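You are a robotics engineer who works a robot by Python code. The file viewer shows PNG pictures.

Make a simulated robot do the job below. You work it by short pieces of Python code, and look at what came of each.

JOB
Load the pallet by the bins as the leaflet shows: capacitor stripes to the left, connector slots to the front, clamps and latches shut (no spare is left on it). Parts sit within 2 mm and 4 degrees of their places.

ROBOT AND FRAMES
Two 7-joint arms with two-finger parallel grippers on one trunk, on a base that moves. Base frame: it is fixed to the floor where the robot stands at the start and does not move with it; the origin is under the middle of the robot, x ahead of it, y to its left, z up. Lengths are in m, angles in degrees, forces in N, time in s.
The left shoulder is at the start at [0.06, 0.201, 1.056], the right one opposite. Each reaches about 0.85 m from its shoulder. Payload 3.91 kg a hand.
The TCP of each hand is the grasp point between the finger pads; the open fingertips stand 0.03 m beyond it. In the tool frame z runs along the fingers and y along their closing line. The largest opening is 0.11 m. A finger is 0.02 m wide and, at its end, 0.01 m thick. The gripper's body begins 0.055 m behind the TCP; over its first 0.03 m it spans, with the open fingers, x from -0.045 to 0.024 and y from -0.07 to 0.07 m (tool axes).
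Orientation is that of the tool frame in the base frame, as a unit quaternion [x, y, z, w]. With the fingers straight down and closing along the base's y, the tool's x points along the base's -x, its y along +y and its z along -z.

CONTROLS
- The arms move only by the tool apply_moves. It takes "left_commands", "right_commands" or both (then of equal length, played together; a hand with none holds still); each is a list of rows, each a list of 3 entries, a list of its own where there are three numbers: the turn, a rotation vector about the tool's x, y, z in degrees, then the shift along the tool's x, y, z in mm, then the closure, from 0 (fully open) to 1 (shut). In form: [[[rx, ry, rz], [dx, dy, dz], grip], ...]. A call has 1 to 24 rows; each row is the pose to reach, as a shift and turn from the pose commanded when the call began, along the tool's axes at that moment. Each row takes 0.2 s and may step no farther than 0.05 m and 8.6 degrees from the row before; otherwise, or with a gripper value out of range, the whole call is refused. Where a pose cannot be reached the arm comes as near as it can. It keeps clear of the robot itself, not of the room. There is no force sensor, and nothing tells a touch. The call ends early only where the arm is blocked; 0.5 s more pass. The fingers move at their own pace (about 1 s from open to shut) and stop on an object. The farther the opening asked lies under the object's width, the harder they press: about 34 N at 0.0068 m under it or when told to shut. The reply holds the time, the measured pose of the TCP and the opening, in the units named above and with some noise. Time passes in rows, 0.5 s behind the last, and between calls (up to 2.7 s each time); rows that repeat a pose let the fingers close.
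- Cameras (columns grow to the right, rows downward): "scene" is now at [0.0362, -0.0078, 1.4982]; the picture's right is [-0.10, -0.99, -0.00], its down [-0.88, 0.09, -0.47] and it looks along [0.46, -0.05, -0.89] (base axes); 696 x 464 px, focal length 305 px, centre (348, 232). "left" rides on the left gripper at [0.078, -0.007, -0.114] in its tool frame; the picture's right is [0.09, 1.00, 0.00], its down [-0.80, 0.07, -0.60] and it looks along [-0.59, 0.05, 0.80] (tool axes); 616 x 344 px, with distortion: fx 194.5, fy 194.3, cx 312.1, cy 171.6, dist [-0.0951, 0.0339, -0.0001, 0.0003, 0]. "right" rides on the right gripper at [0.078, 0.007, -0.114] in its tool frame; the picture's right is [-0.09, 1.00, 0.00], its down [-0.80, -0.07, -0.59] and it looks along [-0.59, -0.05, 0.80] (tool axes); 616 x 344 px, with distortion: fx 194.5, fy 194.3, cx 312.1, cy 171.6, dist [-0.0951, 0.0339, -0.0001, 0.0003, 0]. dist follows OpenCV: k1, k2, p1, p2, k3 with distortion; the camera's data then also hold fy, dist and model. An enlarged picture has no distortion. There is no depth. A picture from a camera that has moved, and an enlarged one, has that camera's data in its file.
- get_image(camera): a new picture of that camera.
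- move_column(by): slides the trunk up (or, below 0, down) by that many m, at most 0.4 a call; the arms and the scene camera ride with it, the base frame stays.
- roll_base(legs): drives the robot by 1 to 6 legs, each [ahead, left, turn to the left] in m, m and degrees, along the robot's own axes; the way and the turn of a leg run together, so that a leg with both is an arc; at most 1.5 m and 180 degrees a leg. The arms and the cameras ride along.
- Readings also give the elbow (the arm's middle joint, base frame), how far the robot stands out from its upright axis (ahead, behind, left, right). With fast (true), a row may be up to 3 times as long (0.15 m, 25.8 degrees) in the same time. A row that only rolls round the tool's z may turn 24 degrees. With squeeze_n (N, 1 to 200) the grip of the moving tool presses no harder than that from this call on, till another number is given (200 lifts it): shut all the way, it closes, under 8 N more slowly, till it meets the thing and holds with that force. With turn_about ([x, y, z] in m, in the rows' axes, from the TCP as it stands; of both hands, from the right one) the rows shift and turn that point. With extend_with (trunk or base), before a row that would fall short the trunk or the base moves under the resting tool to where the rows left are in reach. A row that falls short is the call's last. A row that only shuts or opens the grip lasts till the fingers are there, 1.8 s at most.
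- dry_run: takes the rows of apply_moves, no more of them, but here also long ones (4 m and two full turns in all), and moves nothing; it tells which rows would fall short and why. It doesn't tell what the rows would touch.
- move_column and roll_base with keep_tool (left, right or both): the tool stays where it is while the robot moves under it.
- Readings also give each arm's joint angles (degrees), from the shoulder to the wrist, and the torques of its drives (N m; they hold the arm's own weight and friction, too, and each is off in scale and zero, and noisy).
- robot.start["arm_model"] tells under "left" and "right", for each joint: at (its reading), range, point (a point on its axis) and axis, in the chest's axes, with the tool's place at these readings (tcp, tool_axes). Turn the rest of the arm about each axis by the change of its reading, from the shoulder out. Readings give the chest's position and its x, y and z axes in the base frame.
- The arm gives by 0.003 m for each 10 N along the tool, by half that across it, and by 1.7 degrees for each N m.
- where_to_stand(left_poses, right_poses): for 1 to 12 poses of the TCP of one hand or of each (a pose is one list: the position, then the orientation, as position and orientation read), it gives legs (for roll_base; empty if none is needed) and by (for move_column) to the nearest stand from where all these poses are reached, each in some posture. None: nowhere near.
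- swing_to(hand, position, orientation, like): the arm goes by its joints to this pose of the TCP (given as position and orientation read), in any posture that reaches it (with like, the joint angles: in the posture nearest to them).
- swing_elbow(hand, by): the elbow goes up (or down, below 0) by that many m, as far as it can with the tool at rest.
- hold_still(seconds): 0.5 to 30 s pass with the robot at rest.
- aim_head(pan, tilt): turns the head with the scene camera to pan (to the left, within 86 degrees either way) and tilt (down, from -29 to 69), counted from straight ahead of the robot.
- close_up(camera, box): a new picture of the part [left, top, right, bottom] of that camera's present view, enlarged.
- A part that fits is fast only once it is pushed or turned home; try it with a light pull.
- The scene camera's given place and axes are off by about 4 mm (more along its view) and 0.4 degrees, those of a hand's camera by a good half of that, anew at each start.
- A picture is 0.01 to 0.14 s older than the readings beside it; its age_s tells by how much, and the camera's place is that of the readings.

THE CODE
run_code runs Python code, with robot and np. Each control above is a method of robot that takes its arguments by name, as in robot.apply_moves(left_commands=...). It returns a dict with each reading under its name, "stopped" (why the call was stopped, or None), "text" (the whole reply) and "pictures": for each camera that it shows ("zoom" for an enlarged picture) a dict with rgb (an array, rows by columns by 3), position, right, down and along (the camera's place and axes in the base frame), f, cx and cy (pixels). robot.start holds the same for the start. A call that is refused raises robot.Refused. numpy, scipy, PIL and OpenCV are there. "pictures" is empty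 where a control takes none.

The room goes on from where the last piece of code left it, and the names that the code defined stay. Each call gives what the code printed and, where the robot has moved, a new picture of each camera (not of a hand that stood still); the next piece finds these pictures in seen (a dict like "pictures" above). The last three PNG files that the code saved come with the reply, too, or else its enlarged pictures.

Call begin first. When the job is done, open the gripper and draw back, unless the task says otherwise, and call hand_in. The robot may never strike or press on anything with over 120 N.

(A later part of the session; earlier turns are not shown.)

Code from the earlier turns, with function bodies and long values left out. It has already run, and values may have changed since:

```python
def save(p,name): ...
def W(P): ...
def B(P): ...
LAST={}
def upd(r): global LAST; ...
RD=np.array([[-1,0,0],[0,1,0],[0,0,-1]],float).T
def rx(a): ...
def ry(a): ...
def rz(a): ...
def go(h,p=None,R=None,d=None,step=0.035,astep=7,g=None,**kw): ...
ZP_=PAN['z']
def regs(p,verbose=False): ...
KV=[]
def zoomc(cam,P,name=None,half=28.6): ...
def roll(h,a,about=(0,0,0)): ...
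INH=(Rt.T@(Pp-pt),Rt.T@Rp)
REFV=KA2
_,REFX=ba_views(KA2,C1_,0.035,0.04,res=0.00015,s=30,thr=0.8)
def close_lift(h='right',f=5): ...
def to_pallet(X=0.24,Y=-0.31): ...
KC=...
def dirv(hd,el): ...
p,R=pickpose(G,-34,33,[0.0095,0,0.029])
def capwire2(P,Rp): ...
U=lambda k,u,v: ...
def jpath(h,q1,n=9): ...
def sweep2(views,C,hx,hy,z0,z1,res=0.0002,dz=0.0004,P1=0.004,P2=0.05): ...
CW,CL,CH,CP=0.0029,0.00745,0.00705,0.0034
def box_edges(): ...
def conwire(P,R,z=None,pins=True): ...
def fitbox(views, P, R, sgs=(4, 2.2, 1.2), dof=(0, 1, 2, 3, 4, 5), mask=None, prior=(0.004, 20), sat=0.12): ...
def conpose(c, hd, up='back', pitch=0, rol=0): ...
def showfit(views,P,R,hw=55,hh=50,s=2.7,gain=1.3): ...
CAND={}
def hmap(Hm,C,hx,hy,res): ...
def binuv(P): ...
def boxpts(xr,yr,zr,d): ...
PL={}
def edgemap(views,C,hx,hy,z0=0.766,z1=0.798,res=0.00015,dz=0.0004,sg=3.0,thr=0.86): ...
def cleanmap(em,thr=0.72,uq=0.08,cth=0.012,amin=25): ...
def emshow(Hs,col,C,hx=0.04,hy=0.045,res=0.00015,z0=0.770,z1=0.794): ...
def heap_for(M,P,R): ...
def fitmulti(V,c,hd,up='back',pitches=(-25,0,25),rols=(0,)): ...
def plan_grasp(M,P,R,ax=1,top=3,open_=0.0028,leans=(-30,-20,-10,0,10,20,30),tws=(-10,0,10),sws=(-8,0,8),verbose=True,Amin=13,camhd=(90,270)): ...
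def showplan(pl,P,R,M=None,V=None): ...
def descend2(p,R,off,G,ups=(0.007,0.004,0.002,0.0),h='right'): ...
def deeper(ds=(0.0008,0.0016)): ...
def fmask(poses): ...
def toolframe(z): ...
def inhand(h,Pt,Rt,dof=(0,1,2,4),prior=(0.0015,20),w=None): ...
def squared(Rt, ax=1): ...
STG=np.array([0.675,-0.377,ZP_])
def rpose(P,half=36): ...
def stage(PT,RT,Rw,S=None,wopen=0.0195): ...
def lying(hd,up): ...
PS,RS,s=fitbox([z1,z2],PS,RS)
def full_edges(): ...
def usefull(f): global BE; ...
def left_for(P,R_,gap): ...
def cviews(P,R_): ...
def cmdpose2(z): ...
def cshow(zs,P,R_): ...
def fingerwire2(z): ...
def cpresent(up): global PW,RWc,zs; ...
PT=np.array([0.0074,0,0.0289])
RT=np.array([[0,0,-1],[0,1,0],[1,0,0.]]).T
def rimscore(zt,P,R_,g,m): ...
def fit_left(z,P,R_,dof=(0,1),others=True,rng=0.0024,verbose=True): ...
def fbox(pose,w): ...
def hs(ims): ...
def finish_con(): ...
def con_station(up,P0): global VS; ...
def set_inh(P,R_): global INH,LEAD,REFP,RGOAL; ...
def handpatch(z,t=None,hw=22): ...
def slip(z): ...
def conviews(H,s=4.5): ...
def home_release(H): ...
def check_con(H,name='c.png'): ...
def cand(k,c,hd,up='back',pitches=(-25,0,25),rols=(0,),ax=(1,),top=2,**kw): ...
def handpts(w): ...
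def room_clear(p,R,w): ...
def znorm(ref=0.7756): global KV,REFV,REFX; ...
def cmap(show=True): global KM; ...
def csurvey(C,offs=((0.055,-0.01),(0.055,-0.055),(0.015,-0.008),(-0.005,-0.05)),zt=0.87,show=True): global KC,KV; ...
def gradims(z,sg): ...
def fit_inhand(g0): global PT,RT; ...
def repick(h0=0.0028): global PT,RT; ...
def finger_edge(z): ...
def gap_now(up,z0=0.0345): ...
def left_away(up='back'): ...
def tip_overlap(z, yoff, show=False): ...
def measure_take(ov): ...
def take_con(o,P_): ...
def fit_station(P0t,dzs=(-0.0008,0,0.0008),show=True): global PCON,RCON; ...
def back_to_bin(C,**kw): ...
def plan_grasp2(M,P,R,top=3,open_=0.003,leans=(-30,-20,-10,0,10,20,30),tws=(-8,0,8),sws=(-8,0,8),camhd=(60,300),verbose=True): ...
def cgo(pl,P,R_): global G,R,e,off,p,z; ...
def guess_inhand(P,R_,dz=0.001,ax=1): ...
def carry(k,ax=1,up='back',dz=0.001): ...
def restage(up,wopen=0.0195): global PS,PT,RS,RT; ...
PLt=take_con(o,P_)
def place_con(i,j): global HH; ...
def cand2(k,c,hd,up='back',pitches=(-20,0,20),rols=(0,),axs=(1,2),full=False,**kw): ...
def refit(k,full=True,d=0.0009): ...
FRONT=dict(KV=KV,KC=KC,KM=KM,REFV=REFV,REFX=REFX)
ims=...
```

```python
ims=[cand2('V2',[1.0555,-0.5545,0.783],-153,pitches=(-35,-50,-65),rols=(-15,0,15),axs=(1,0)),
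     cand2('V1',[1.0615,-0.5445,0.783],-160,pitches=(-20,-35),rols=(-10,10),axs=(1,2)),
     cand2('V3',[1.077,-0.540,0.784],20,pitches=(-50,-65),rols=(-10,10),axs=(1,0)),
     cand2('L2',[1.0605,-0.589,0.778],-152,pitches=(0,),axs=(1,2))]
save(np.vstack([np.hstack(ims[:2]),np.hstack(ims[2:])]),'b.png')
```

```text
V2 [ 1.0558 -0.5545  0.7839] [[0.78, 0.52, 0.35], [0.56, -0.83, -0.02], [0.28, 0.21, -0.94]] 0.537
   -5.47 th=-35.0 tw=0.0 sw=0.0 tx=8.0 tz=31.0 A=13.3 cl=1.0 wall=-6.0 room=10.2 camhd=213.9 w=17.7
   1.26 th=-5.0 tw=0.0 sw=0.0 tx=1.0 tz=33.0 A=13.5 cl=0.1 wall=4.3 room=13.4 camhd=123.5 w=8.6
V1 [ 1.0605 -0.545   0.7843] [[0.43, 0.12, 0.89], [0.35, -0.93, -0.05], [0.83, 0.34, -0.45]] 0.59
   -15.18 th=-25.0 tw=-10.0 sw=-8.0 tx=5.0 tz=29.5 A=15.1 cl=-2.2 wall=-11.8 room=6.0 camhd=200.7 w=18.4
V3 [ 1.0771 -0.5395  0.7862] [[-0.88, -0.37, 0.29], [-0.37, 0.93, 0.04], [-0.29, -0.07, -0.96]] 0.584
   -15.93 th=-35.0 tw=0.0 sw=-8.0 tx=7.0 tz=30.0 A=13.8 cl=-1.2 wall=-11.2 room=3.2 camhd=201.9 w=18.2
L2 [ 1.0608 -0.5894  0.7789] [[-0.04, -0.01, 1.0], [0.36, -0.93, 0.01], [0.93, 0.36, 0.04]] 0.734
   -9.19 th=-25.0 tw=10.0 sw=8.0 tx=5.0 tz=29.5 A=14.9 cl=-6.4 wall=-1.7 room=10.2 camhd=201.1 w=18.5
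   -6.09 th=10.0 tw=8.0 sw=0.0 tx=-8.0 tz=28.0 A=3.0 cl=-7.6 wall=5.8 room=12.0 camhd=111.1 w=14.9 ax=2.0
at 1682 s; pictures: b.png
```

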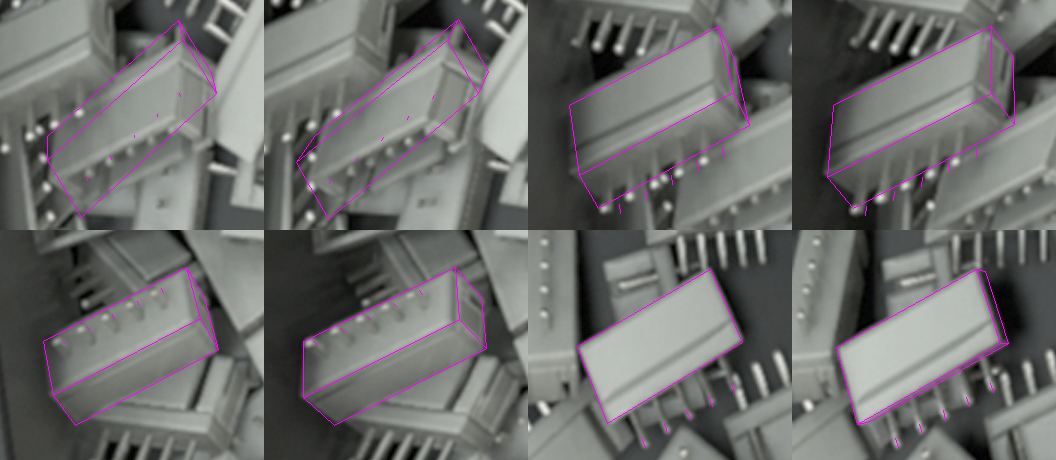

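```python
globals().update(FRONT)
H=KM['H']; ii,jj=np.indices(H.shape); X=KM['X1']-ii*KM['res']; Y=KM['Y1']-jj*KM['res']
m=(np.hypot(X-1.0155,Y+0.5655)<0.0035)&(H>0.7835); H[m]=0.7825
PL['J']=[(x[0],x[1],x[2],dict(x[3],ax=1)) for x in plan_grasp(KM,*CAND['J'],ax=1,top=5,camhd=(60,300),leans=(-25,-18,-10,-5,0,5,10,18,25),tws=(-8,0,8,15),sws=(-10,-5,0,5,10),Amin=9)]
save(showplan(PL['J'][0],*CAND['J']),'a.png')
```

```text
0.13 th=-10.0 tw=15.0 sw=5.0 tx=7.0 tz=31.0 A=10.1 cl=0.3 wall=5.7 room=9.4 camhd=142.2 w=18.7
   -0.12 th=-5.0 tw=0.0 sw=0.0 tx=4.0 tz=32.0 A=9.6 cl=-1.0 wall=5.2 room=17.0 camhd=142.2 w=17.7
   -0.13 th=-5.0 tw=8.0 sw=5.0 tx=8.0 tz=31.0 A=9.6 cl=-0.3 wall=6.1 room=15.4 camhd=142.2 w=18.3
   -0.23 th=-5.0 tw=0.0 sw=5.0 tx=8.0 tz=31.0 A=9.3 cl=-0.8 wall=5.0 room=10.2 camhd=142.2 w=18.1
   -0.29 th=-5.0 tw=15.0 sw=5.0 tx=6.0 tz=31.0 A=10.6 cl=-0.2 wall=6.9 room=17.7 camhd=142.2 w=18.7
at 1682 s; pictures: a.png
```

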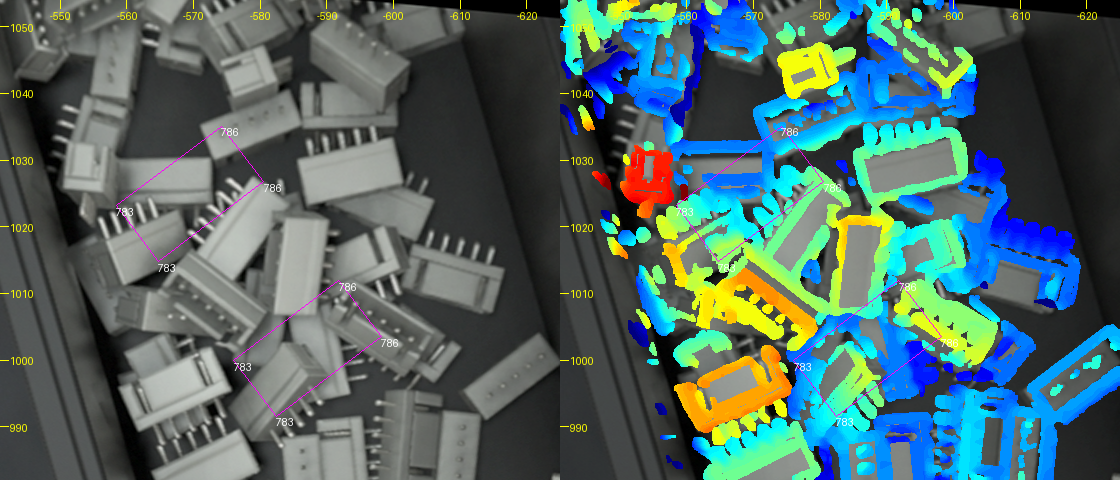

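```python
go('right',[1.03,-0.60,0.88]); cgo(PL['J'][2],*CAND['J'])
```

```text
regref 37 53 rms 0.1975 [ 0.55 -0.25 -0.47]
regref 38 56 rms 0.2225 [ 0.71 -0.93 -0.46]
regref 36 55 rms 0.2075 [ 0.75 -0.42 -0.56]
up 0.007 err [-0.51  0.11  0.64] 26
up 0.004 err [-0.14  0.16  0.25] 24
up 0.002 err [0.69 0.47 0.23] 23
up 0.0 err [-0.22  0.16 -0.1 ] 20
0.0175
at 1693 s; pictures: scene, right, a.png
```

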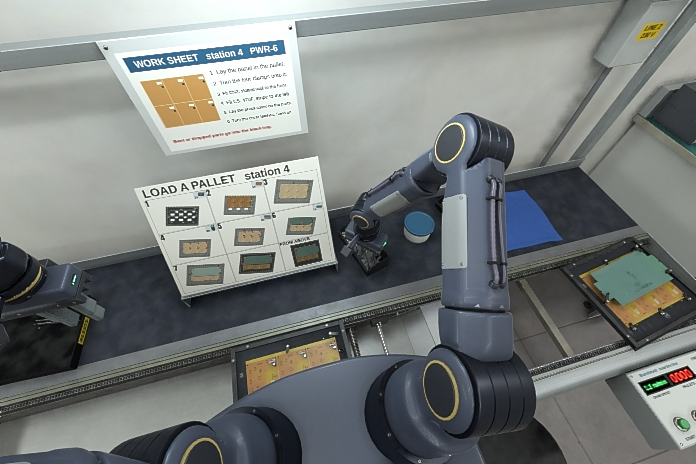

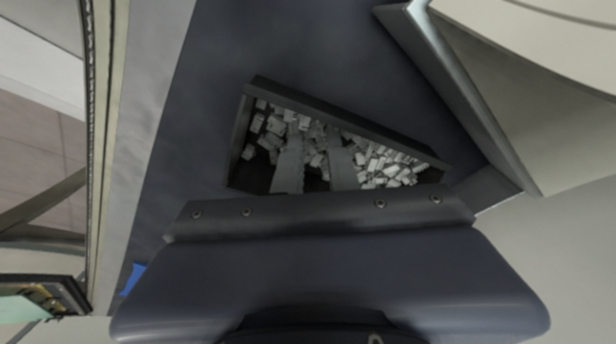

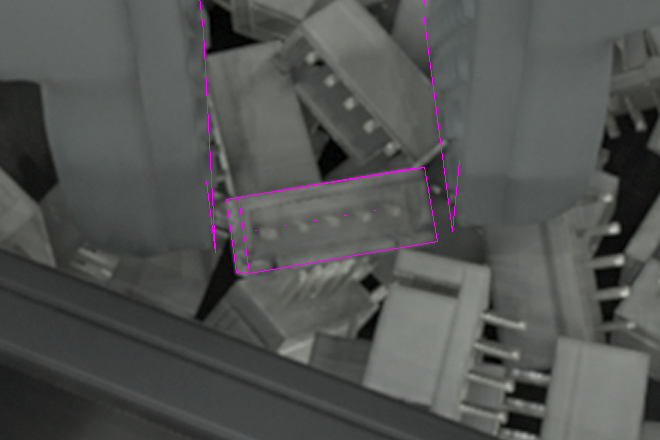

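```python
deeper((0.0007,0.0014)); z=close_lift()
```

```text
deeper 0.0007 [-0.31 -0.27 -0.58]
deeper 0.0014 [ 0.12  0.02 -0.62]
w 0.0143 0.0143
0.0143
at 1700 s; pictures: scene, right, a.png
```

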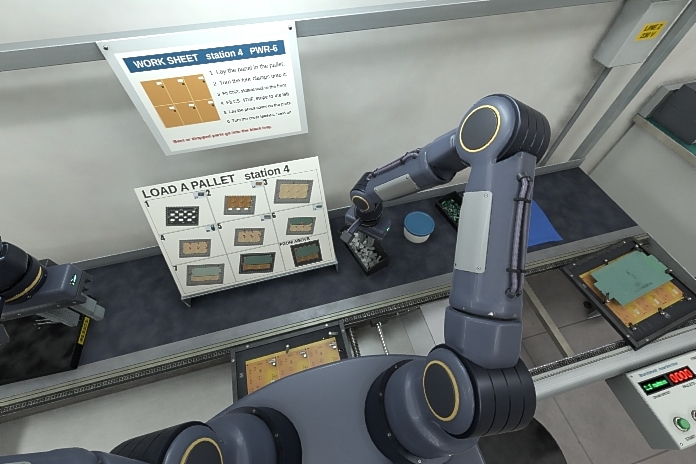

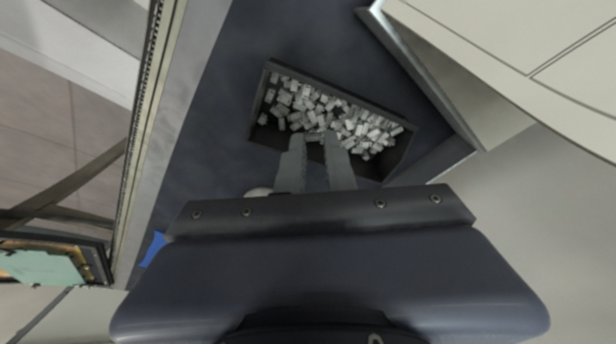

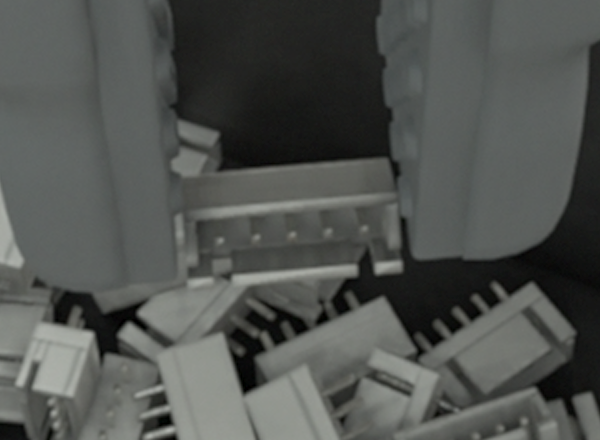

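```python
g0=guess_inhand(*CAND['J'],dz=0.0006); print(g0[1].T.round(2)); to_pallet()
go('right',STG+[0,-0.04,0.16],rz(-90)@RD); go('right',STG+[0,0,0.075]); usefull(True)
c=g0[0]+g0[1]@[0,0,CH/2]; R0=ry(-12)@g0[1]; fit_inhand((c-R0@[0,0,CH/2],R0)); usefull(False)
```

```text
[[-0.9   0.   -0.44]
 [-0.    1.    0.  ]
 [ 0.44  0.   -0.9 ]]
base [ 0.2366 -0.3099  0.5   ] None
in hand centre [ 5.89  0.31 30.24] [[-0.7, 0.0, -0.72], [-0.0, 1.0, 0.0], [0.72, 0.0, -0.7]] 0.758 guess [ 8.   0.  30.4]
at 1711 s; pictures: scene, right, left, b.png
```

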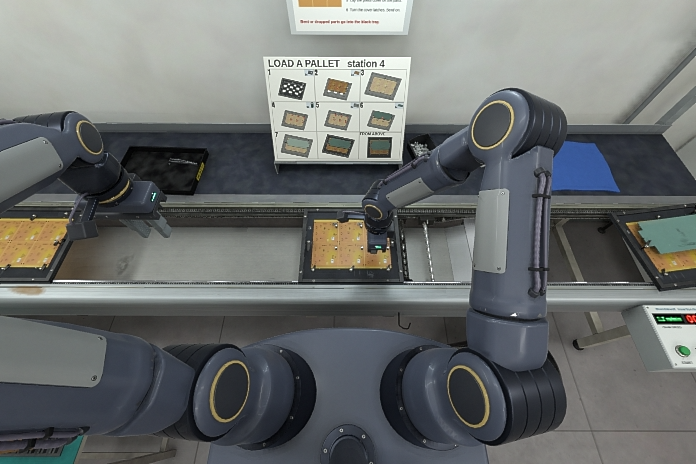

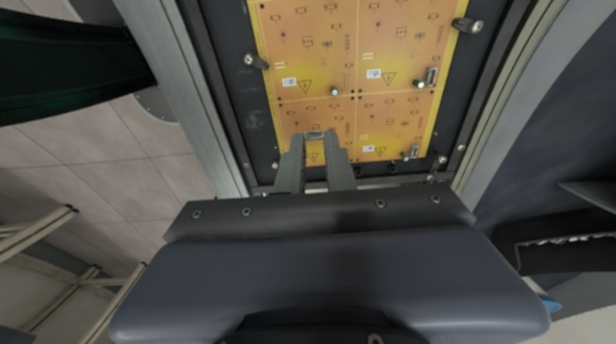

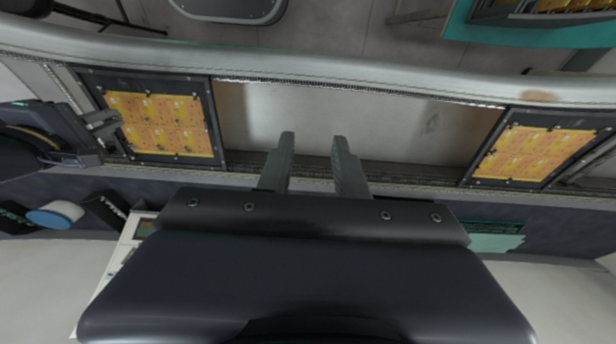

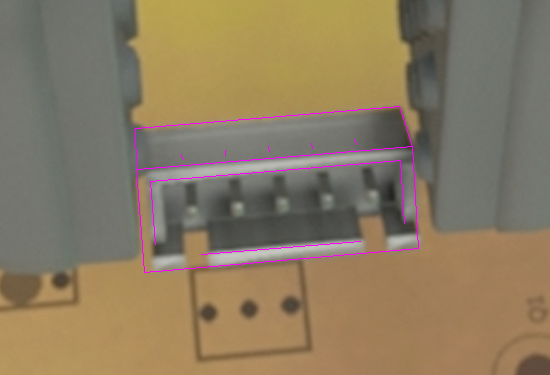

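```python
def restage(up,wopen=0.0195,res=0):
    global PS,RS,PT,RT
    RL_=lying(-90,up); Rw=rx(res)@RL_; Rh=Rw@RT.T; yaw=np.degrees(np.arctan2(-Rh[1,0],-Rh[0,0])); print('hand z',Rh[:,2].round(2),'top',Rw[:,2].round(2))
    if Rh[2,2]>-0.88: raise RuntimeError('too much lean')
    PS,RS=stage(PT,RT,Rw,wopen=wopen); c=PS+RS@[0,0,CH/2]+[0,0.00006*res,0]; c[2]=ZP_+CW; RS=RL_; PS=c-RS@[0,0,CH/2]; V=[]; usefull(False)
    if yaw>45:
        go('right',c+[0,0.03,0.075],rz(90)@RD); upd(robot.hold_still(seconds=0.5)); V.append(regs(zoomc('right',c,half=36))); roll('right',90); roll('right',90)
    go('right',c+[0,-0.02,0.065],rz(-90)@RD); upd(robot.hold_still(seconds=0.5)); V.append(regs(zoomc('right',c,half=36)))
    PS,RS,s=max([fitbox(V,PS+[a,b,0],RS,dof=(0,1,5)) for a in (-0.002,0,0.002) for b in (-0.003,-0.002,-0.001,0,0.001,0.002,0.003)],key=lambda r:r[2])
    print('staged',(PS+RS@[0,0,CH/2]-[0,0,ZP_]).round(4),RS[:,2].round(3),round(s,3)); save(showfit(V,PS,RS,60,50,2.5),'c.png')
    if s<0.72: raise RuntimeError('poor fit')
PT[1]=0
restage('back',res=22); repick(h0=0.0026); cpresent('back'); o,P_,im=measure_take(-0.006); save(im,'a.png')
```

```text
hand z [ 0.   -0.38 -0.93] top [-0.    0.93  0.37]
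lowest fingertip above panel 2.2
0.01 [0.45 0.13 9.68] 7
0.003 [0.68 0.43 3.55] 6
0.0012 [0.27 0.16 1.09] 6
0.0002 [-0.86 -0.23  0.38] 6
staged [ 0.6737 -0.3799  0.0029] [0.006 1.    0.   ] 0.77
w 0.0146 origin in hand [ 6.83 -0.15 28.65] 0.77
[32.0, 60.1, 49.8, 101.7, -30.7, 34.4, -155.6] [31.7, 59.8, 46.0, 103.9, -27.6, 30.3, 111.0]
overlap -7.30 (expected -6.00) x -9.30 y 0.00
at 1743 s; pictures: scene, right, left, c.png, a.png
```

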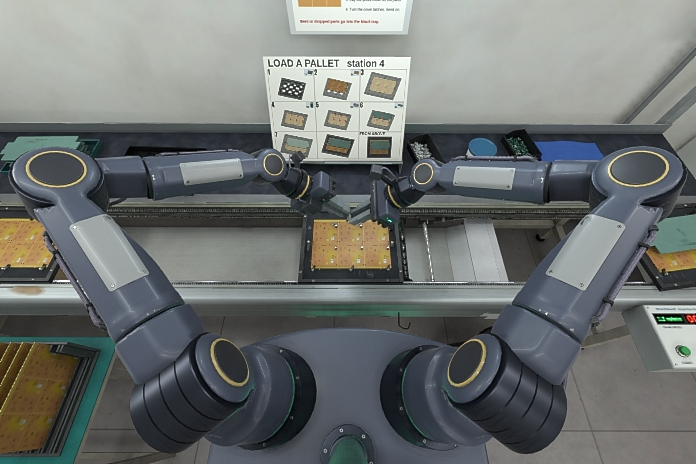

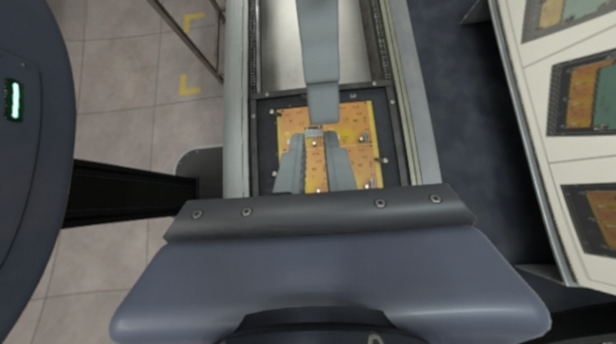

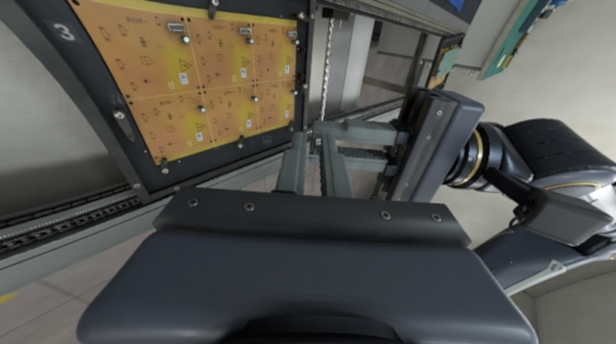

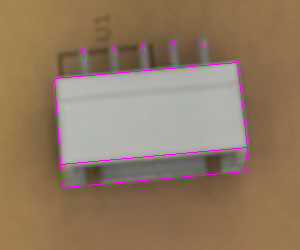

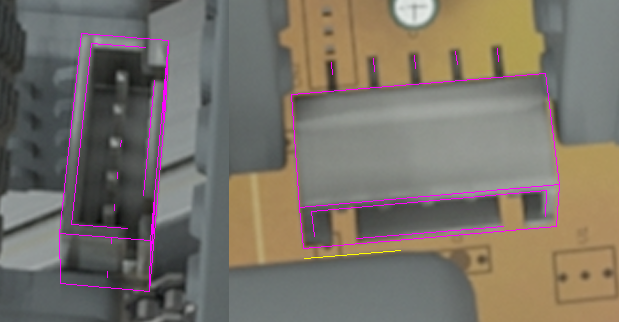

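```python
def take_and_place(up,i,j):
    global PLt
    PLt=take_con(o,P_); finish_con(); con_station(up,PLt); fit_station(PLt); print(PLt*1000)
    if np.linalg.norm((INH[0]-PLt)*[1,0,1])>0.0012: raise RuntimeError('check the fit')
    place_con(i,j)
take_and_place('back',1,1)
```

```text
overlap -2.30 (expected -1.63) x -9.07 y 0.00
overlap 4.00 (expected 2.90) x -8.70 y 0.09
left w 0.0046
0.0049
reg 7 0.021 [ 0.01  0.02 -0.29] [ 0.02 -0.06  0.13]
reg 19 0.011 [-1.32 -0.29 -0.56] [-0.05 -0.24  0.05]
edge score 0.72 pins 1.46 -0.03 -0.7
origin [-8.91 -0.13 34.48] rot [ 0.01 -0.64  0.7 ]
[-8.6966  0.0855 33.55  ]
0 [ 0.39 -0.    7.4 ] [-0.   0.   0.2] 8
1 [-0.14 -0.04  1.22] [-0.1  0.2  0.1] 7
0 [-0.09  0.86  1.22] [-0.1  0.1  0.1] 7
1 [-0.18  0.39  1.47] [-0.1  0.1  0.1] 7
2 [ 0.63 -0.28  0.89] [-0.1  0.2  0.1] 7
3 [-0.59  0.22  1.24] [0.  0.1 0.1] 7
4 [-0.5   0.2   1.27] [0.  0.1 0.1] 7
5 [ 0.36 -0.41  1.6 ] [-0.1  0.1  0.1] 7
6 [0.13 0.16 0.89] [-0.1  0.1  0.1] 7
   [0.93 0.05 0.53] pre 0.13 slip [0.01 0.01 0.99]
   [-0.14  0.47  0.01] pre 0.11 slip [0.04 0.   0.99]
   [-0.21  0.14 -0.02] pre 0.58 slip [0.02 0.03 0.99]
   [-0.23  0.05 -0.01] pre 1.09 slip [0.02 0.04 0.99]
   [-0.25 -0.1  -0.05] pre 1.55 slip [0.02 0.03 0.99]
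   [-0.24 -0.21 -0.06] pre 1.54 slip [0.02 0.05 0.99]
   [-0.23 -0.31 -0.05] pre 1.55 slip [0.03 0.02 0.99]
   [-0.22 -0.31 -0.05] pre 1.55 slip [0.02 0.02 0.99]
   [-0.22 -0.32 -0.06] pre 1.54 slip [0.02 0.02 0.99]
   [-0.21 -0.31 -0.06] pre 1.54 slip [0.02 0.02 0.99]
   [-0.21 -0.31 -0.06] pre 1.54 slip [0.02 0.02 0.99]
0 [0.73 0.22 0.96] [-0.1  0.1  0.1] 7
1 [0.61 0.13 1.31] [-0.1  0.1  0.1] 6
2 [-0.45 -0.38  1.63] [-0.   0.2  0.1] 7
3 [-0.14  0.25  0.9 ] [-0.   0.1  0.1] 7
   [ 0.33 -0.05  0.13] pre -0.25 slip [0.01 0.01 0.99]
   [ 0.06  0.16 -0.47] pre -0.35 slip [0.01 0.02 0.99]
   [-0.1   0.3  -1.23] pre -0.61 slip [0.02 0.03 0.99]
   [-0.14 -0.03 -1.07] pre 0.35 slip [-0.    0.02  0.99]
   [-0.16 -0.29 -1.55] pre 0.67 slip [0.01 0.04 0.99]
   [-0.08  0.22 -2.5 ] pre 0.52 slip [-0.02  0.03  0.99]
   [-0.14 -0.21 -3.17] pre 0.65 slip [-0.01  0.03  0.99]
seated
home [-0.18 -0.27 -3.38] [-0.06  0.04  0.99]
home [ 0.2   0.08 -3.43] [-0.09  0.03  0.99]
seated: offset [ 0.19  0.17 -0.39] rot [0.  0.3 0.5] 0.71
at 1797 s; pictures: scene, right, left, b.png, a.png, c.png
```

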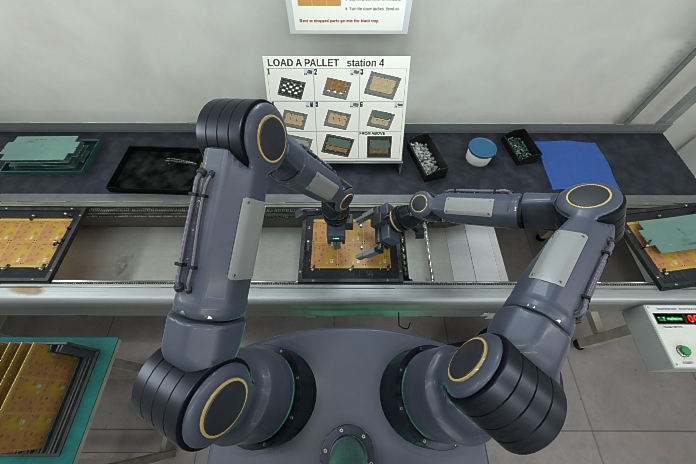

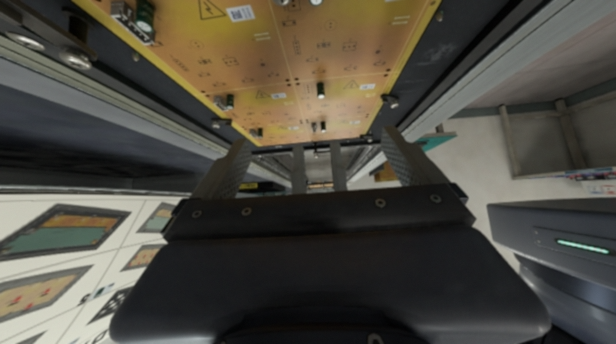

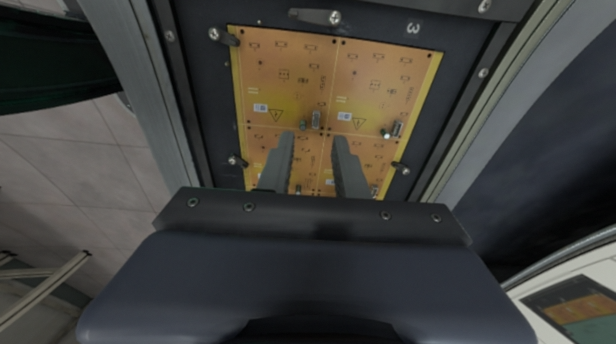

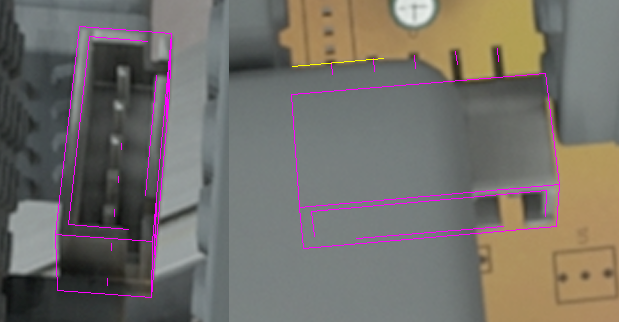

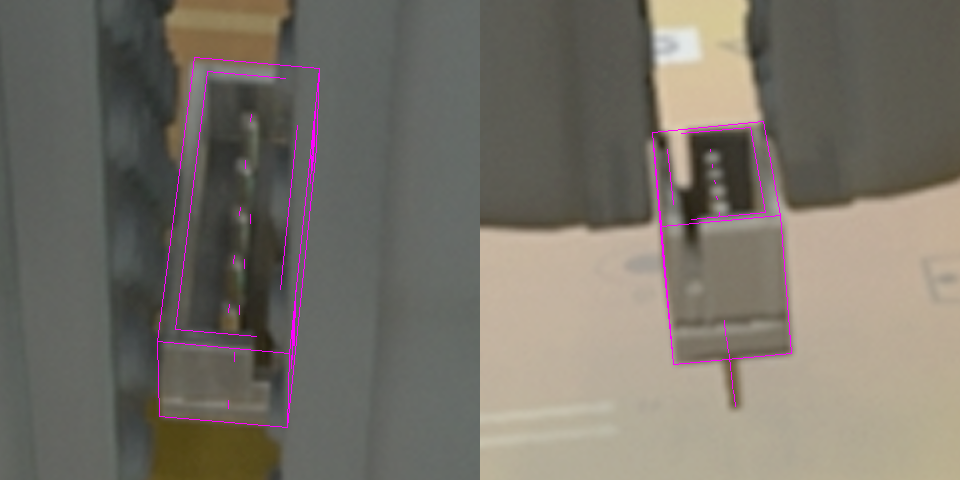

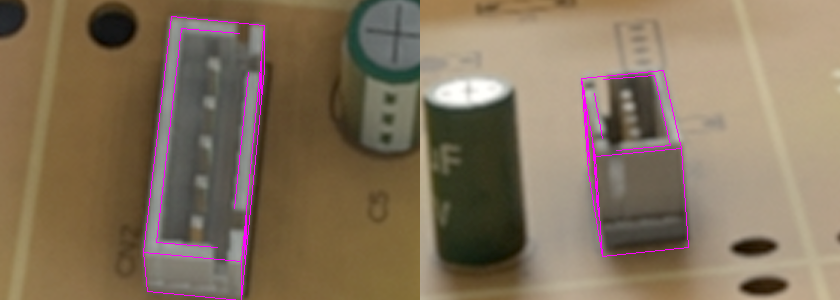

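```python
back_to_bin([1.010,-0.583],offs=((0.05,-0.005),(0.05,-0.05),(0.015,-0.005),(-0.005,-0.045)))
```

```text
base [ 0.514  -0.3857  0.    ] None
tracks 268 144 [268. 253. 259. 219.] med err mm 0.1683649576521442 shifts [0.4977 0.4182 0.5062 0.423 ]
144 [0.7726 0.7736 0.7758 0.7831 0.7867]
scale 0.9905
at 1826 s; pictures: scene, right, left, a.png
```

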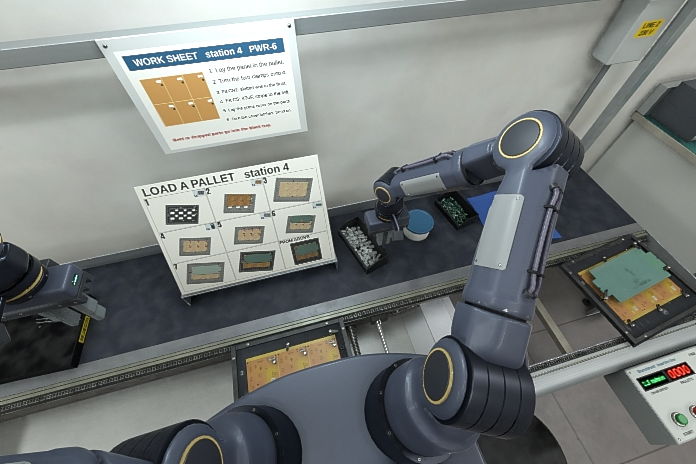

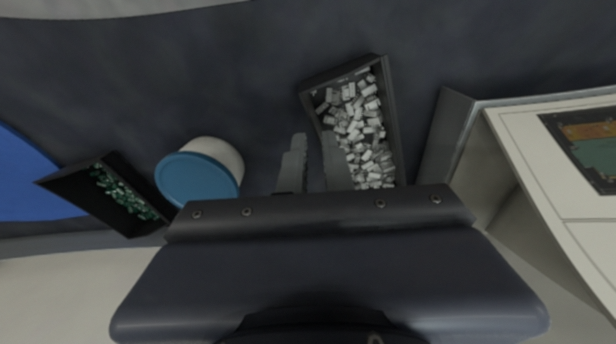

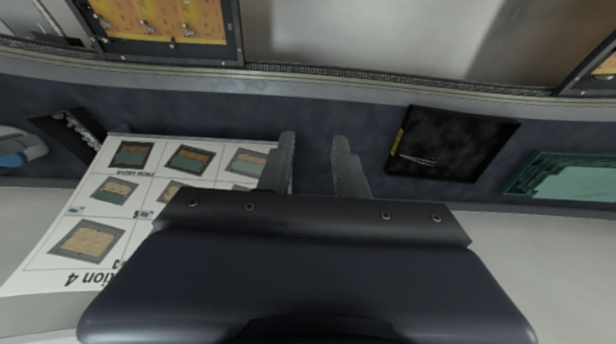

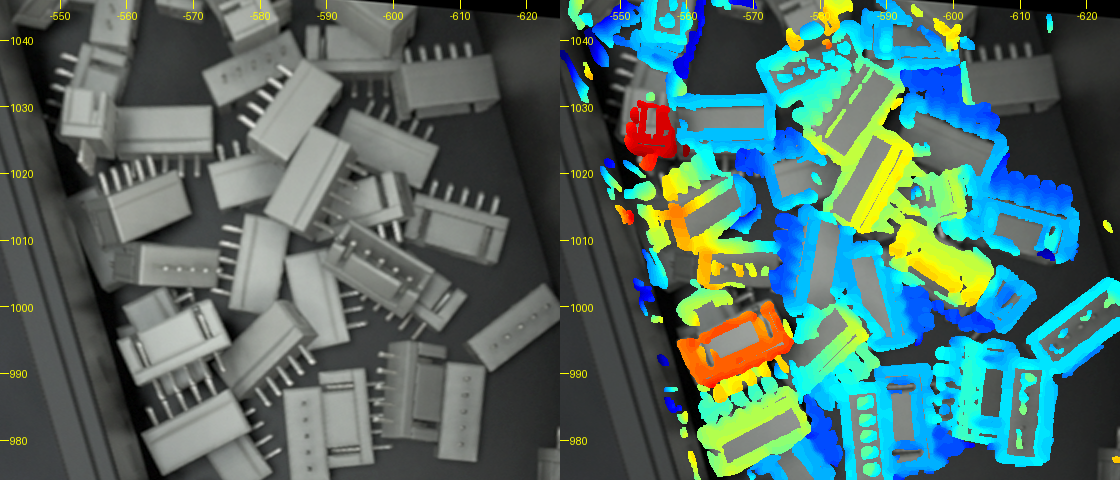

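```python
def shiftz(dz):
    global KV,REFV,REFX
    Cm=np.mean([W(v['position']) for v in KV],0); s=1-dz/(Cm[2]-0.776)
    KV=[dict(v,position=B(Cm+s*(W(v['position'])-Cm))) for v in KV]; REFV=KV; REFX=Cm+s*(REFX-Cm); KM['H']=np.where(KM['H']>0.7661,KM['H']+dz,KM['H'])
usefull(False); zz=[]
for c,hd in (([1.0265,-0.565,0.7735],180),([1.0065,-0.5805,0.7735],80),([1.001,-0.5885,0.7735],-75)):
    P_,R_,s=fitbox(KV,*conpose(c,hd)); zz.append((P_+R_@[0,0,CH/2])[2]); print(round(zz[-1],4),round(s,2))
shiftz(0.7727-np.median(zz))
ims=[cand2('G',[1.0185,-0.587,0.780],-122,pitches=(-15,0,15),rols=(-10,0,10)),
     cand2('T',[1.029,-0.585,0.779],52,pitches=(-15,0,15)),
     cand2('H2',[0.995,-0.567,0.784],-155,'front',pitches=(0,),axs=(2,),full=True),
     cand2('I',[1.0054,-0.5981,0.780],-33,pitches=(105,118,130),axs=(1,),full=True)]
save(np.vstack([np.hstack(ims[:2]),np.hstack(ims[2:])]),'b.png')
```

```text
0.7745 0.69
0.7743 0.69
0.775 0.67
G [ 1.019  -0.5878  0.7795] [[0.17, 0.31, 0.93], [0.87, -0.49, 0.01], [0.47, 0.81, -0.36]] 0.666
   -0.32 th=5.0 tw=10.0 sw=0.0 tx=-3.0 tz=30.5 A=17.5 cl=-1.4 wall=5.1 room=8.1 camhd=60.4 w=18.3
   -4.07 th=10.0 tw=8.0 sw=-8.0 tx=-3.0 tz=29.5 A=4.0 cl=-5.5 wall=11.4 room=6.4 camhd=150.1 w=15.6 ax=2.0
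T [ 1.0297 -0.5848  0.7783] [[0.12, -0.03, 0.99], [-0.79, 0.6, 0.12], [-0.6, -0.8, 0.05]] 0.649
   -3.92 th=-15.0 tw=-10.0 sw=8.0 tx=5.0 tz=30.5 A=14.3 cl=-4.3 wall=2.5 room=31.4 camhd=233.0 w=18.5
   -4.19 th=0.0 tw=0.0 sw=0.0 tx=-9.0 tz=29.0 A=3.0 cl=-6.1 wall=7.9 room=10.6 camhd=143.3 w=13.0 ax=2.0
H2 [ 0.9945 -0.5671  0.7843] [[0.0, 0.04, -1.0], [-0.41, 0.91, 0.04], [0.91, 0.41, 0.02]] 0.734
   1.35 th=0.0 tw=0.0 sw=-8.0 tx=5.0 tz=29.5 A=4.0 cl=-0.6 wall=5.1 room=31.6 camhd=114.3 w=13.7 ax=2.0
I [ 1.0057 -0.5986  0.7798] [[0.75, -0.44, -0.49], [0.52, 0.86, 0.02], [0.41, -0.27, 0.87]] 0.645
   -1.16 th=-15.0 tw=0.0 sw=0.0 tx=1.0 tz=31.0 A=14.6 cl=-2.4 wall=3.8 room=18.7 camhd=148.9 w=17.7
at 1826 s; pictures: b.png
```

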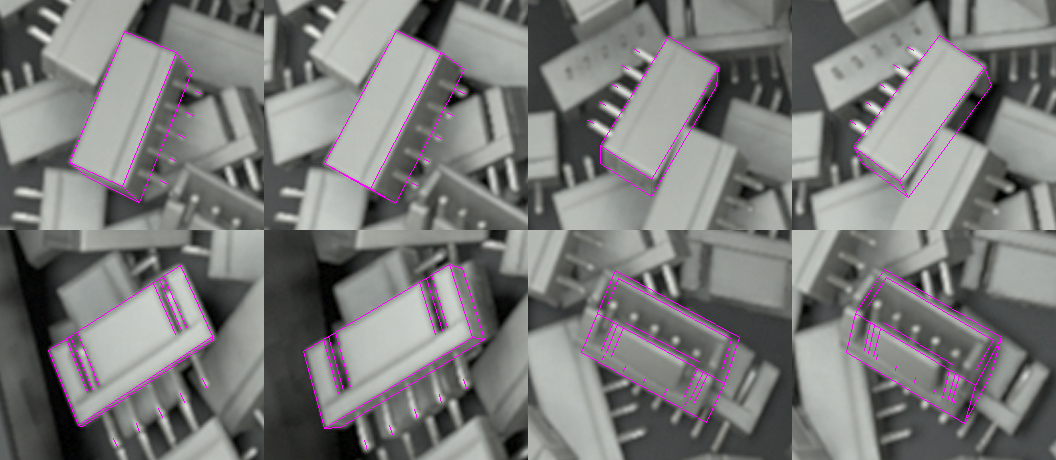

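```python
PL['G']=[(x[0],x[1],x[2],dict(x[3],ax=1)) for x in plan_grasp(KM,*CAND['G'],ax=1,top=4,camhd=(200,300),leans=(-25,-18,-10,-5,0,5,10,18,25),tws=(-8,0,8,15),sws=(-10,-5,0,5,10),Amin=11)]
PL['H2']=plan_grasp2(KM,*CAND['H2'],leans=(-15,-8,0,8,15),tws=(-6,0,6),sws=(-12,-8,-4,0))
save(np.vstack([showplan(PL['G'][0],*CAND['G'])[60:400],showplan(PL['H2'][0],*CAND['H2'])[170:480]]),'a.png')
```

```text
0.91 th=-18.0 tw=0.0 sw=0.0 tx=6.0 tz=31.5 A=11.2 cl=-0.0 wall=1.9 room=33.4 camhd=240.4 w=17.7
   0.58 th=-25.0 tw=8.0 sw=5.0 tx=8.0 tz=30.0 A=12.5 cl=0.2 wall=2.7 room=20.1 camhd=240.4 w=18.3
   0.3 th=10.0 tw=8.0 sw=0.0 tx=-7.0 tz=31.0 A=12.5 cl=-0.4 wall=4.4 room=7.8 camhd=240.4 w=18.2
   0.22 th=-25.0 tw=0.0 sw=5.0 tx=7.0 tz=29.0 A=21.5 cl=-1.4 wall=1.8 room=18.8 camhd=240.4 w=18.0
   1.35 th=0.0 tw=0.0 sw=-8.0 tx=5.0 tz=29.5 A=4.0 cl=-0.6 wall=5.1 room=31.6 camhd=114.3 w=13.7 ax=2.0
   1.18 th=8.0 tw=0.0 sw=-8.0 tx=2.0 tz=29.5 A=4.0 cl=-0.8 wall=2.1 room=26.6 camhd=114.3 w=13.7 ax=2.0
   1.08 th=0.0 tw=0.0 sw=-4.0 tx=5.0 tz=29.0 A=4.0 cl=-1.2 wall=5.1 room=22.8 camhd=114.3 w=13.4 ax=2.0
at 1826 s; pictures: a.png
```

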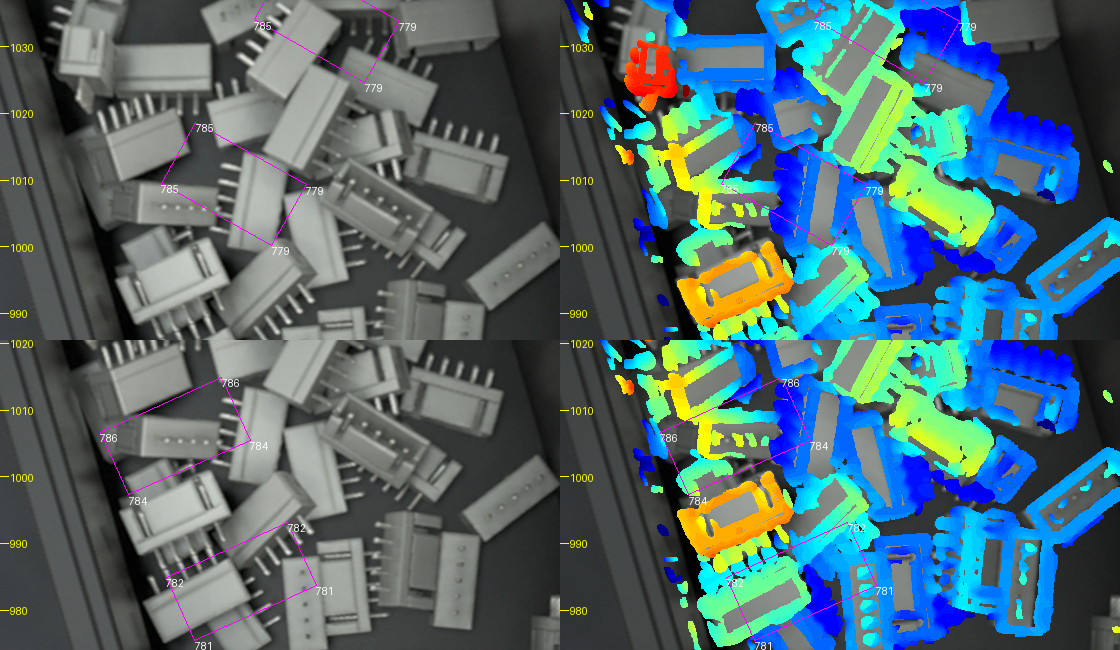

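```python
cgo(PL['G'][0],*CAND['G'])
```

```text
regref 32 49 rms 0.2325 [ 0.46 -1.01 -2.01]
regref 35 57 rms 0.2275 [ 0.77 -1.81 -1.52]
regref 35 59 rms 0.2375 [ 0.27 -1.16 -0.75]
up 0.007 err [ 0.21  0.82 -0.21] 29
up 0.004 err [ 0.85 -0.44  0.48] 25
up 0.002 err [ 0.47 -0.67  0.36] 22
up 0.0 err [-0.5   0.35  0.25] 20
0.0169
at 1837 s; pictures: scene, right, a.png
```

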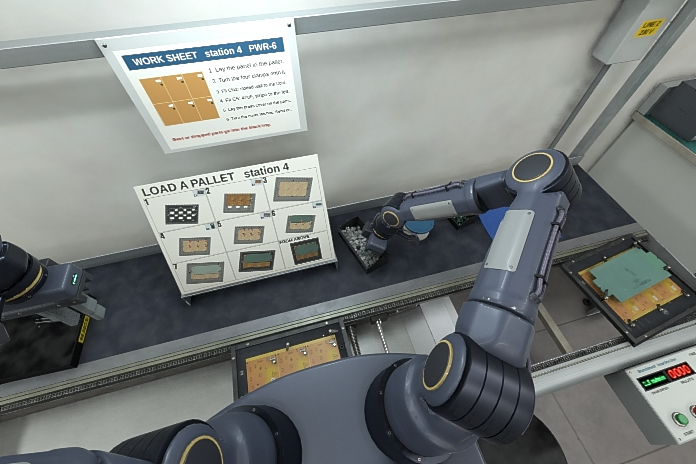

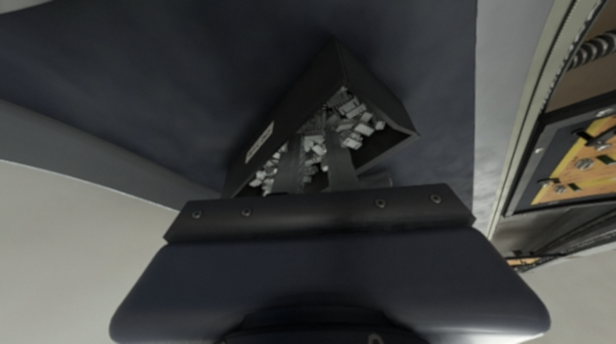

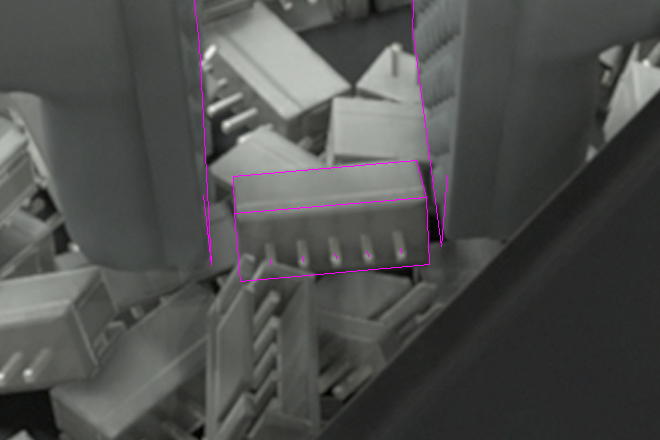

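```python
go('right',d=-R[:,1]*0.0004); deeper((0.0007,0.0014)); z=close_lift()
w=LAST['right_width']
if 0.0135<w<0.0153:
    g0=guess_inhand(*CAND['G'],dz=0.0006); print(g0[1].T.round(2)); to_pallet()
    go('right',STG+[0,-0.04,0.16],rz(90)@RD); go('right',STG+[0,0,0.075]); usefull(False); fit_inhand(g0)
```

```text
deeper 0.0007 [-0.6   0.83 -0.7 ]
deeper 0.0014 [-1.03 -0.23 -1.16]
w 0.0142 0.0143
0.0143
[[-0.63  0.   -0.78]
 [ 0.   -1.   -0.  ]
 [-0.78 -0.    0.63]]
base [ 0.2439 -0.3045  0.2   ] None
in hand centre [ 5.25 -0.21 31.1 ] [[-0.54, 0.0, -0.84], [0.0, -1.0, -0.0], [-0.84, -0.0, 0.54]] 0.655 guess [ 5.8  0.  30.9]
at 1854 s; pictures: scene, right, left, a.png, b.png
```

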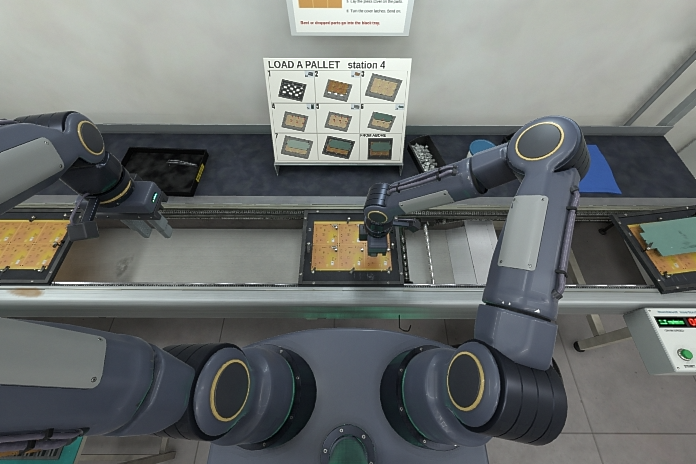

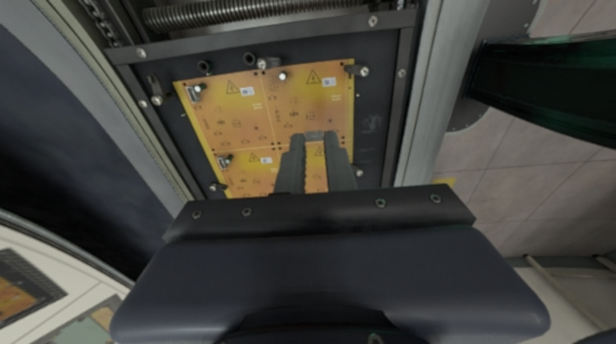

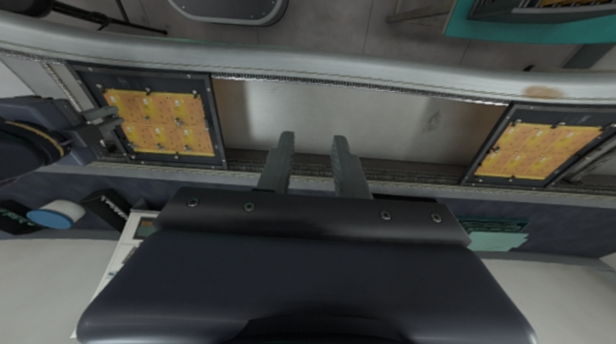

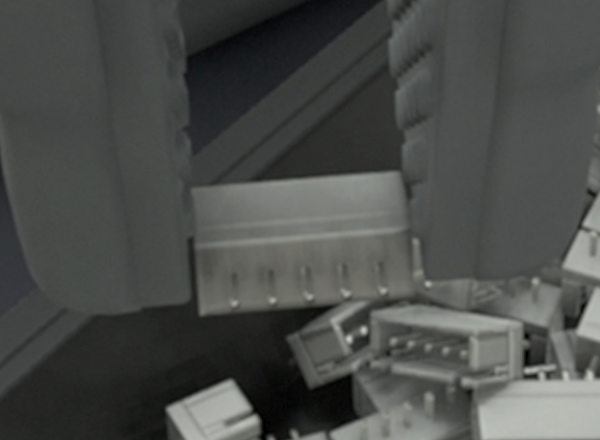

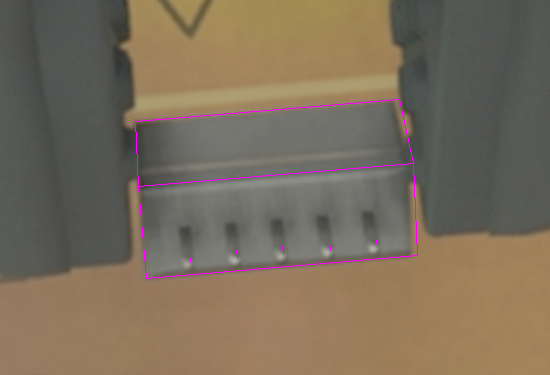

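```python
restage('back',res=-13); repick(h0=0.0026); cpresent('back'); o,P_,im=measure_take(-0.006); save(im,'a.png')
```

```text
hand z [-0.    0.34 -0.94] top [-0.    0.97 -0.22]
lowest fingertip above panel 2.6
0.01 [-0.66  0.88 10.33] 9
0.003 [-0.07 -0.33  2.52] 7
0.0012 [-0.21 -0.18  1.05] 7
0.0002 [0.13 0.06 0.34] 6
staged [ 0.6748 -0.3769  0.0029] [-0.005  1.     0.   ] 0.766
w 0.0144 origin in hand [ 7.84 -0.08 29.23] 0.78
[32.5, 59.7, 50.0, 103.1, -30.3, 33.9, -155.3] [31.2, 58.3, 45.1, 105.4, -25.5, 29.4, 109.9]
overlap -5.20 (expected -6.00) x -9.67 y -0.53
at 1892 s; pictures: scene, right, left, c.png, a.png
```

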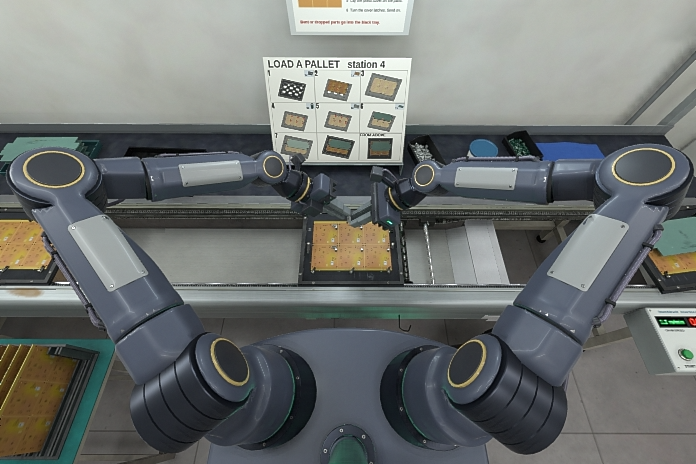

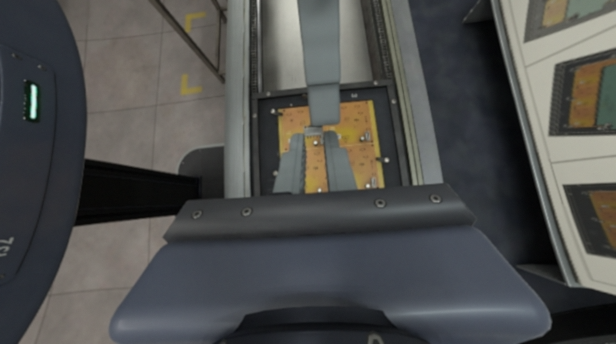

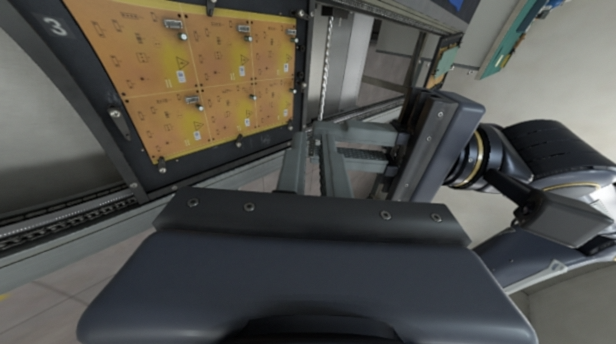

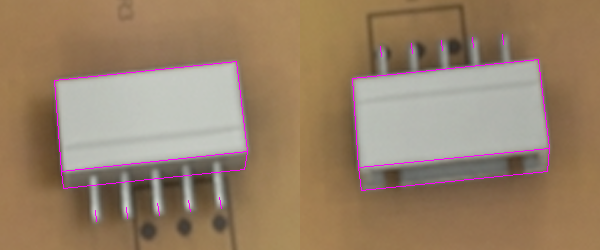

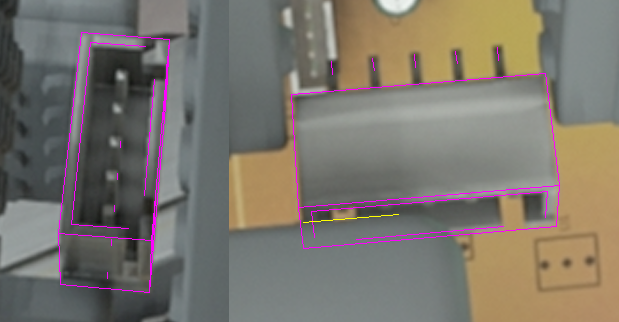

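```python
take_and_place('back',1,-1)
import shutil; shutil.copy('a.png','b.png')
back_to_bin([1.012,-0.583],offs=((0.05,-0.005),(0.05,-0.05),(0.015,-0.005),(-0.005,-0.045)))
```

```text
overlap -1.25 (expected -1.42) x -8.70 y -0.80
overlap 2.95 (expected 3.30) x -8.86 y 0.44
overlap 3.45 (expected 3.55) x -9.83 y -0.49
left w 0.0051
0.005
reg 8 0.019 [ 0.48 -0.04  1.02] [-0.01 -0.02  0.16]
reg 19 0.018 [0.21 0.37 0.75] [ 0.06 -0.12 -0.02]
edge score 0.72 pins 1.05 -0.03 -2.1
origin [-9.88 -0.13 33.36] rot [ 0.   -0.62  2.1 ]
[-9.8339 -0.4905 34.1   ]
0 [ 0.15 -0.36  6.38] [ 0.   0.1 -0. ] 8
1 [-0.23 -0.08  2.31] [ 0.   0.1 -0. ] 6
0 [-0.19  0.82  2.3 ] [ 0.   0.1 -0. ] 6
1 [-0.29  1.02  1.52] [ 0.1  0.  -0. ] 6
2 [-0.58 -0.34  0.65] [ 0.   0.1 -0. ] 6
3 [ 0.3  -0.36  1.95] [ 0.   0.1 -0. ] 6
4 [ 0.11 -0.22  1.1 ] [ 0.   0.1 -0. ] 6
   [-0.01 -0.05  0.21] pre -0.4 slip [ 0.32 -0.11  0.85]
   [0.05 0.03 0.22] pre 0.11 slip [ 0.31 -0.11  0.87]
   [ 0.02 -0.01  0.04] pre 0.43 slip [ 0.31 -0.1   0.86]
   [0.01 0.02 0.04] pre 0.93 slip [ 0.31 -0.09  0.86]
   [-0.01  0.05  0.04] pre 1.43 slip [ 0.32 -0.09  0.85]
   [-0.04  0.08  0.03] pre 1.42 slip [ 0.3  -0.08  0.87]
   [-0.07  0.1   0.03] pre 1.42 slip [ 0.31 -0.09  0.87]
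   [-0.13  0.12 -0.  ] pre 1.39 slip [ 0.29 -0.09  0.86]
   [-0.15  0.11 -0.  ] pre 1.39 slip [ 0.3  -0.05  0.87]
   [-0.13  0.12 -0.  ] pre 1.39 slip [ 0.28 -0.07  0.87]
   [ 0.28  0.22 -2.06] pre -0.67 slip [ 0.3  -0.1   0.81]
   [ 0.14  0.28 -2.8 ] pre -0.61 slip [ 0.26 -0.11  0.87]
   [ 0.05  0.29 -3.26] pre -0.27 slip [ 0.25 -0.08  0.83]
   [ 0.    0.35 -3.37] pre 0.42 slip [ 0.19 -0.06  0.89]
   [-0.01  0.34 -3.37] pre 1.22 slip [ 0.19 -0.06  0.89]
seated
home [-0.12  0.12 -3.44] [ 0.14 -0.09  0.86]
home [-0.11  0.07 -3.46] [ 0.14 -0.09  0.87]
seated: offset [-0.04 -0.08 -0.45] rot [-0.6  0.1  1.7] 0.66
base [ 0.5224 -0.3906  0.4   ] None
tracks 252 128 [252. 237. 246. 211.] med err mm 0.16787523463513782 shifts [0.5008 0.3499 0.8452 0.3644]
128 [0.775  0.7761 0.7781 0.7848 0.7891]
scale 1.0025
at 1969 s; pictures: scene, right, left, c.png, b.png, a.png
```

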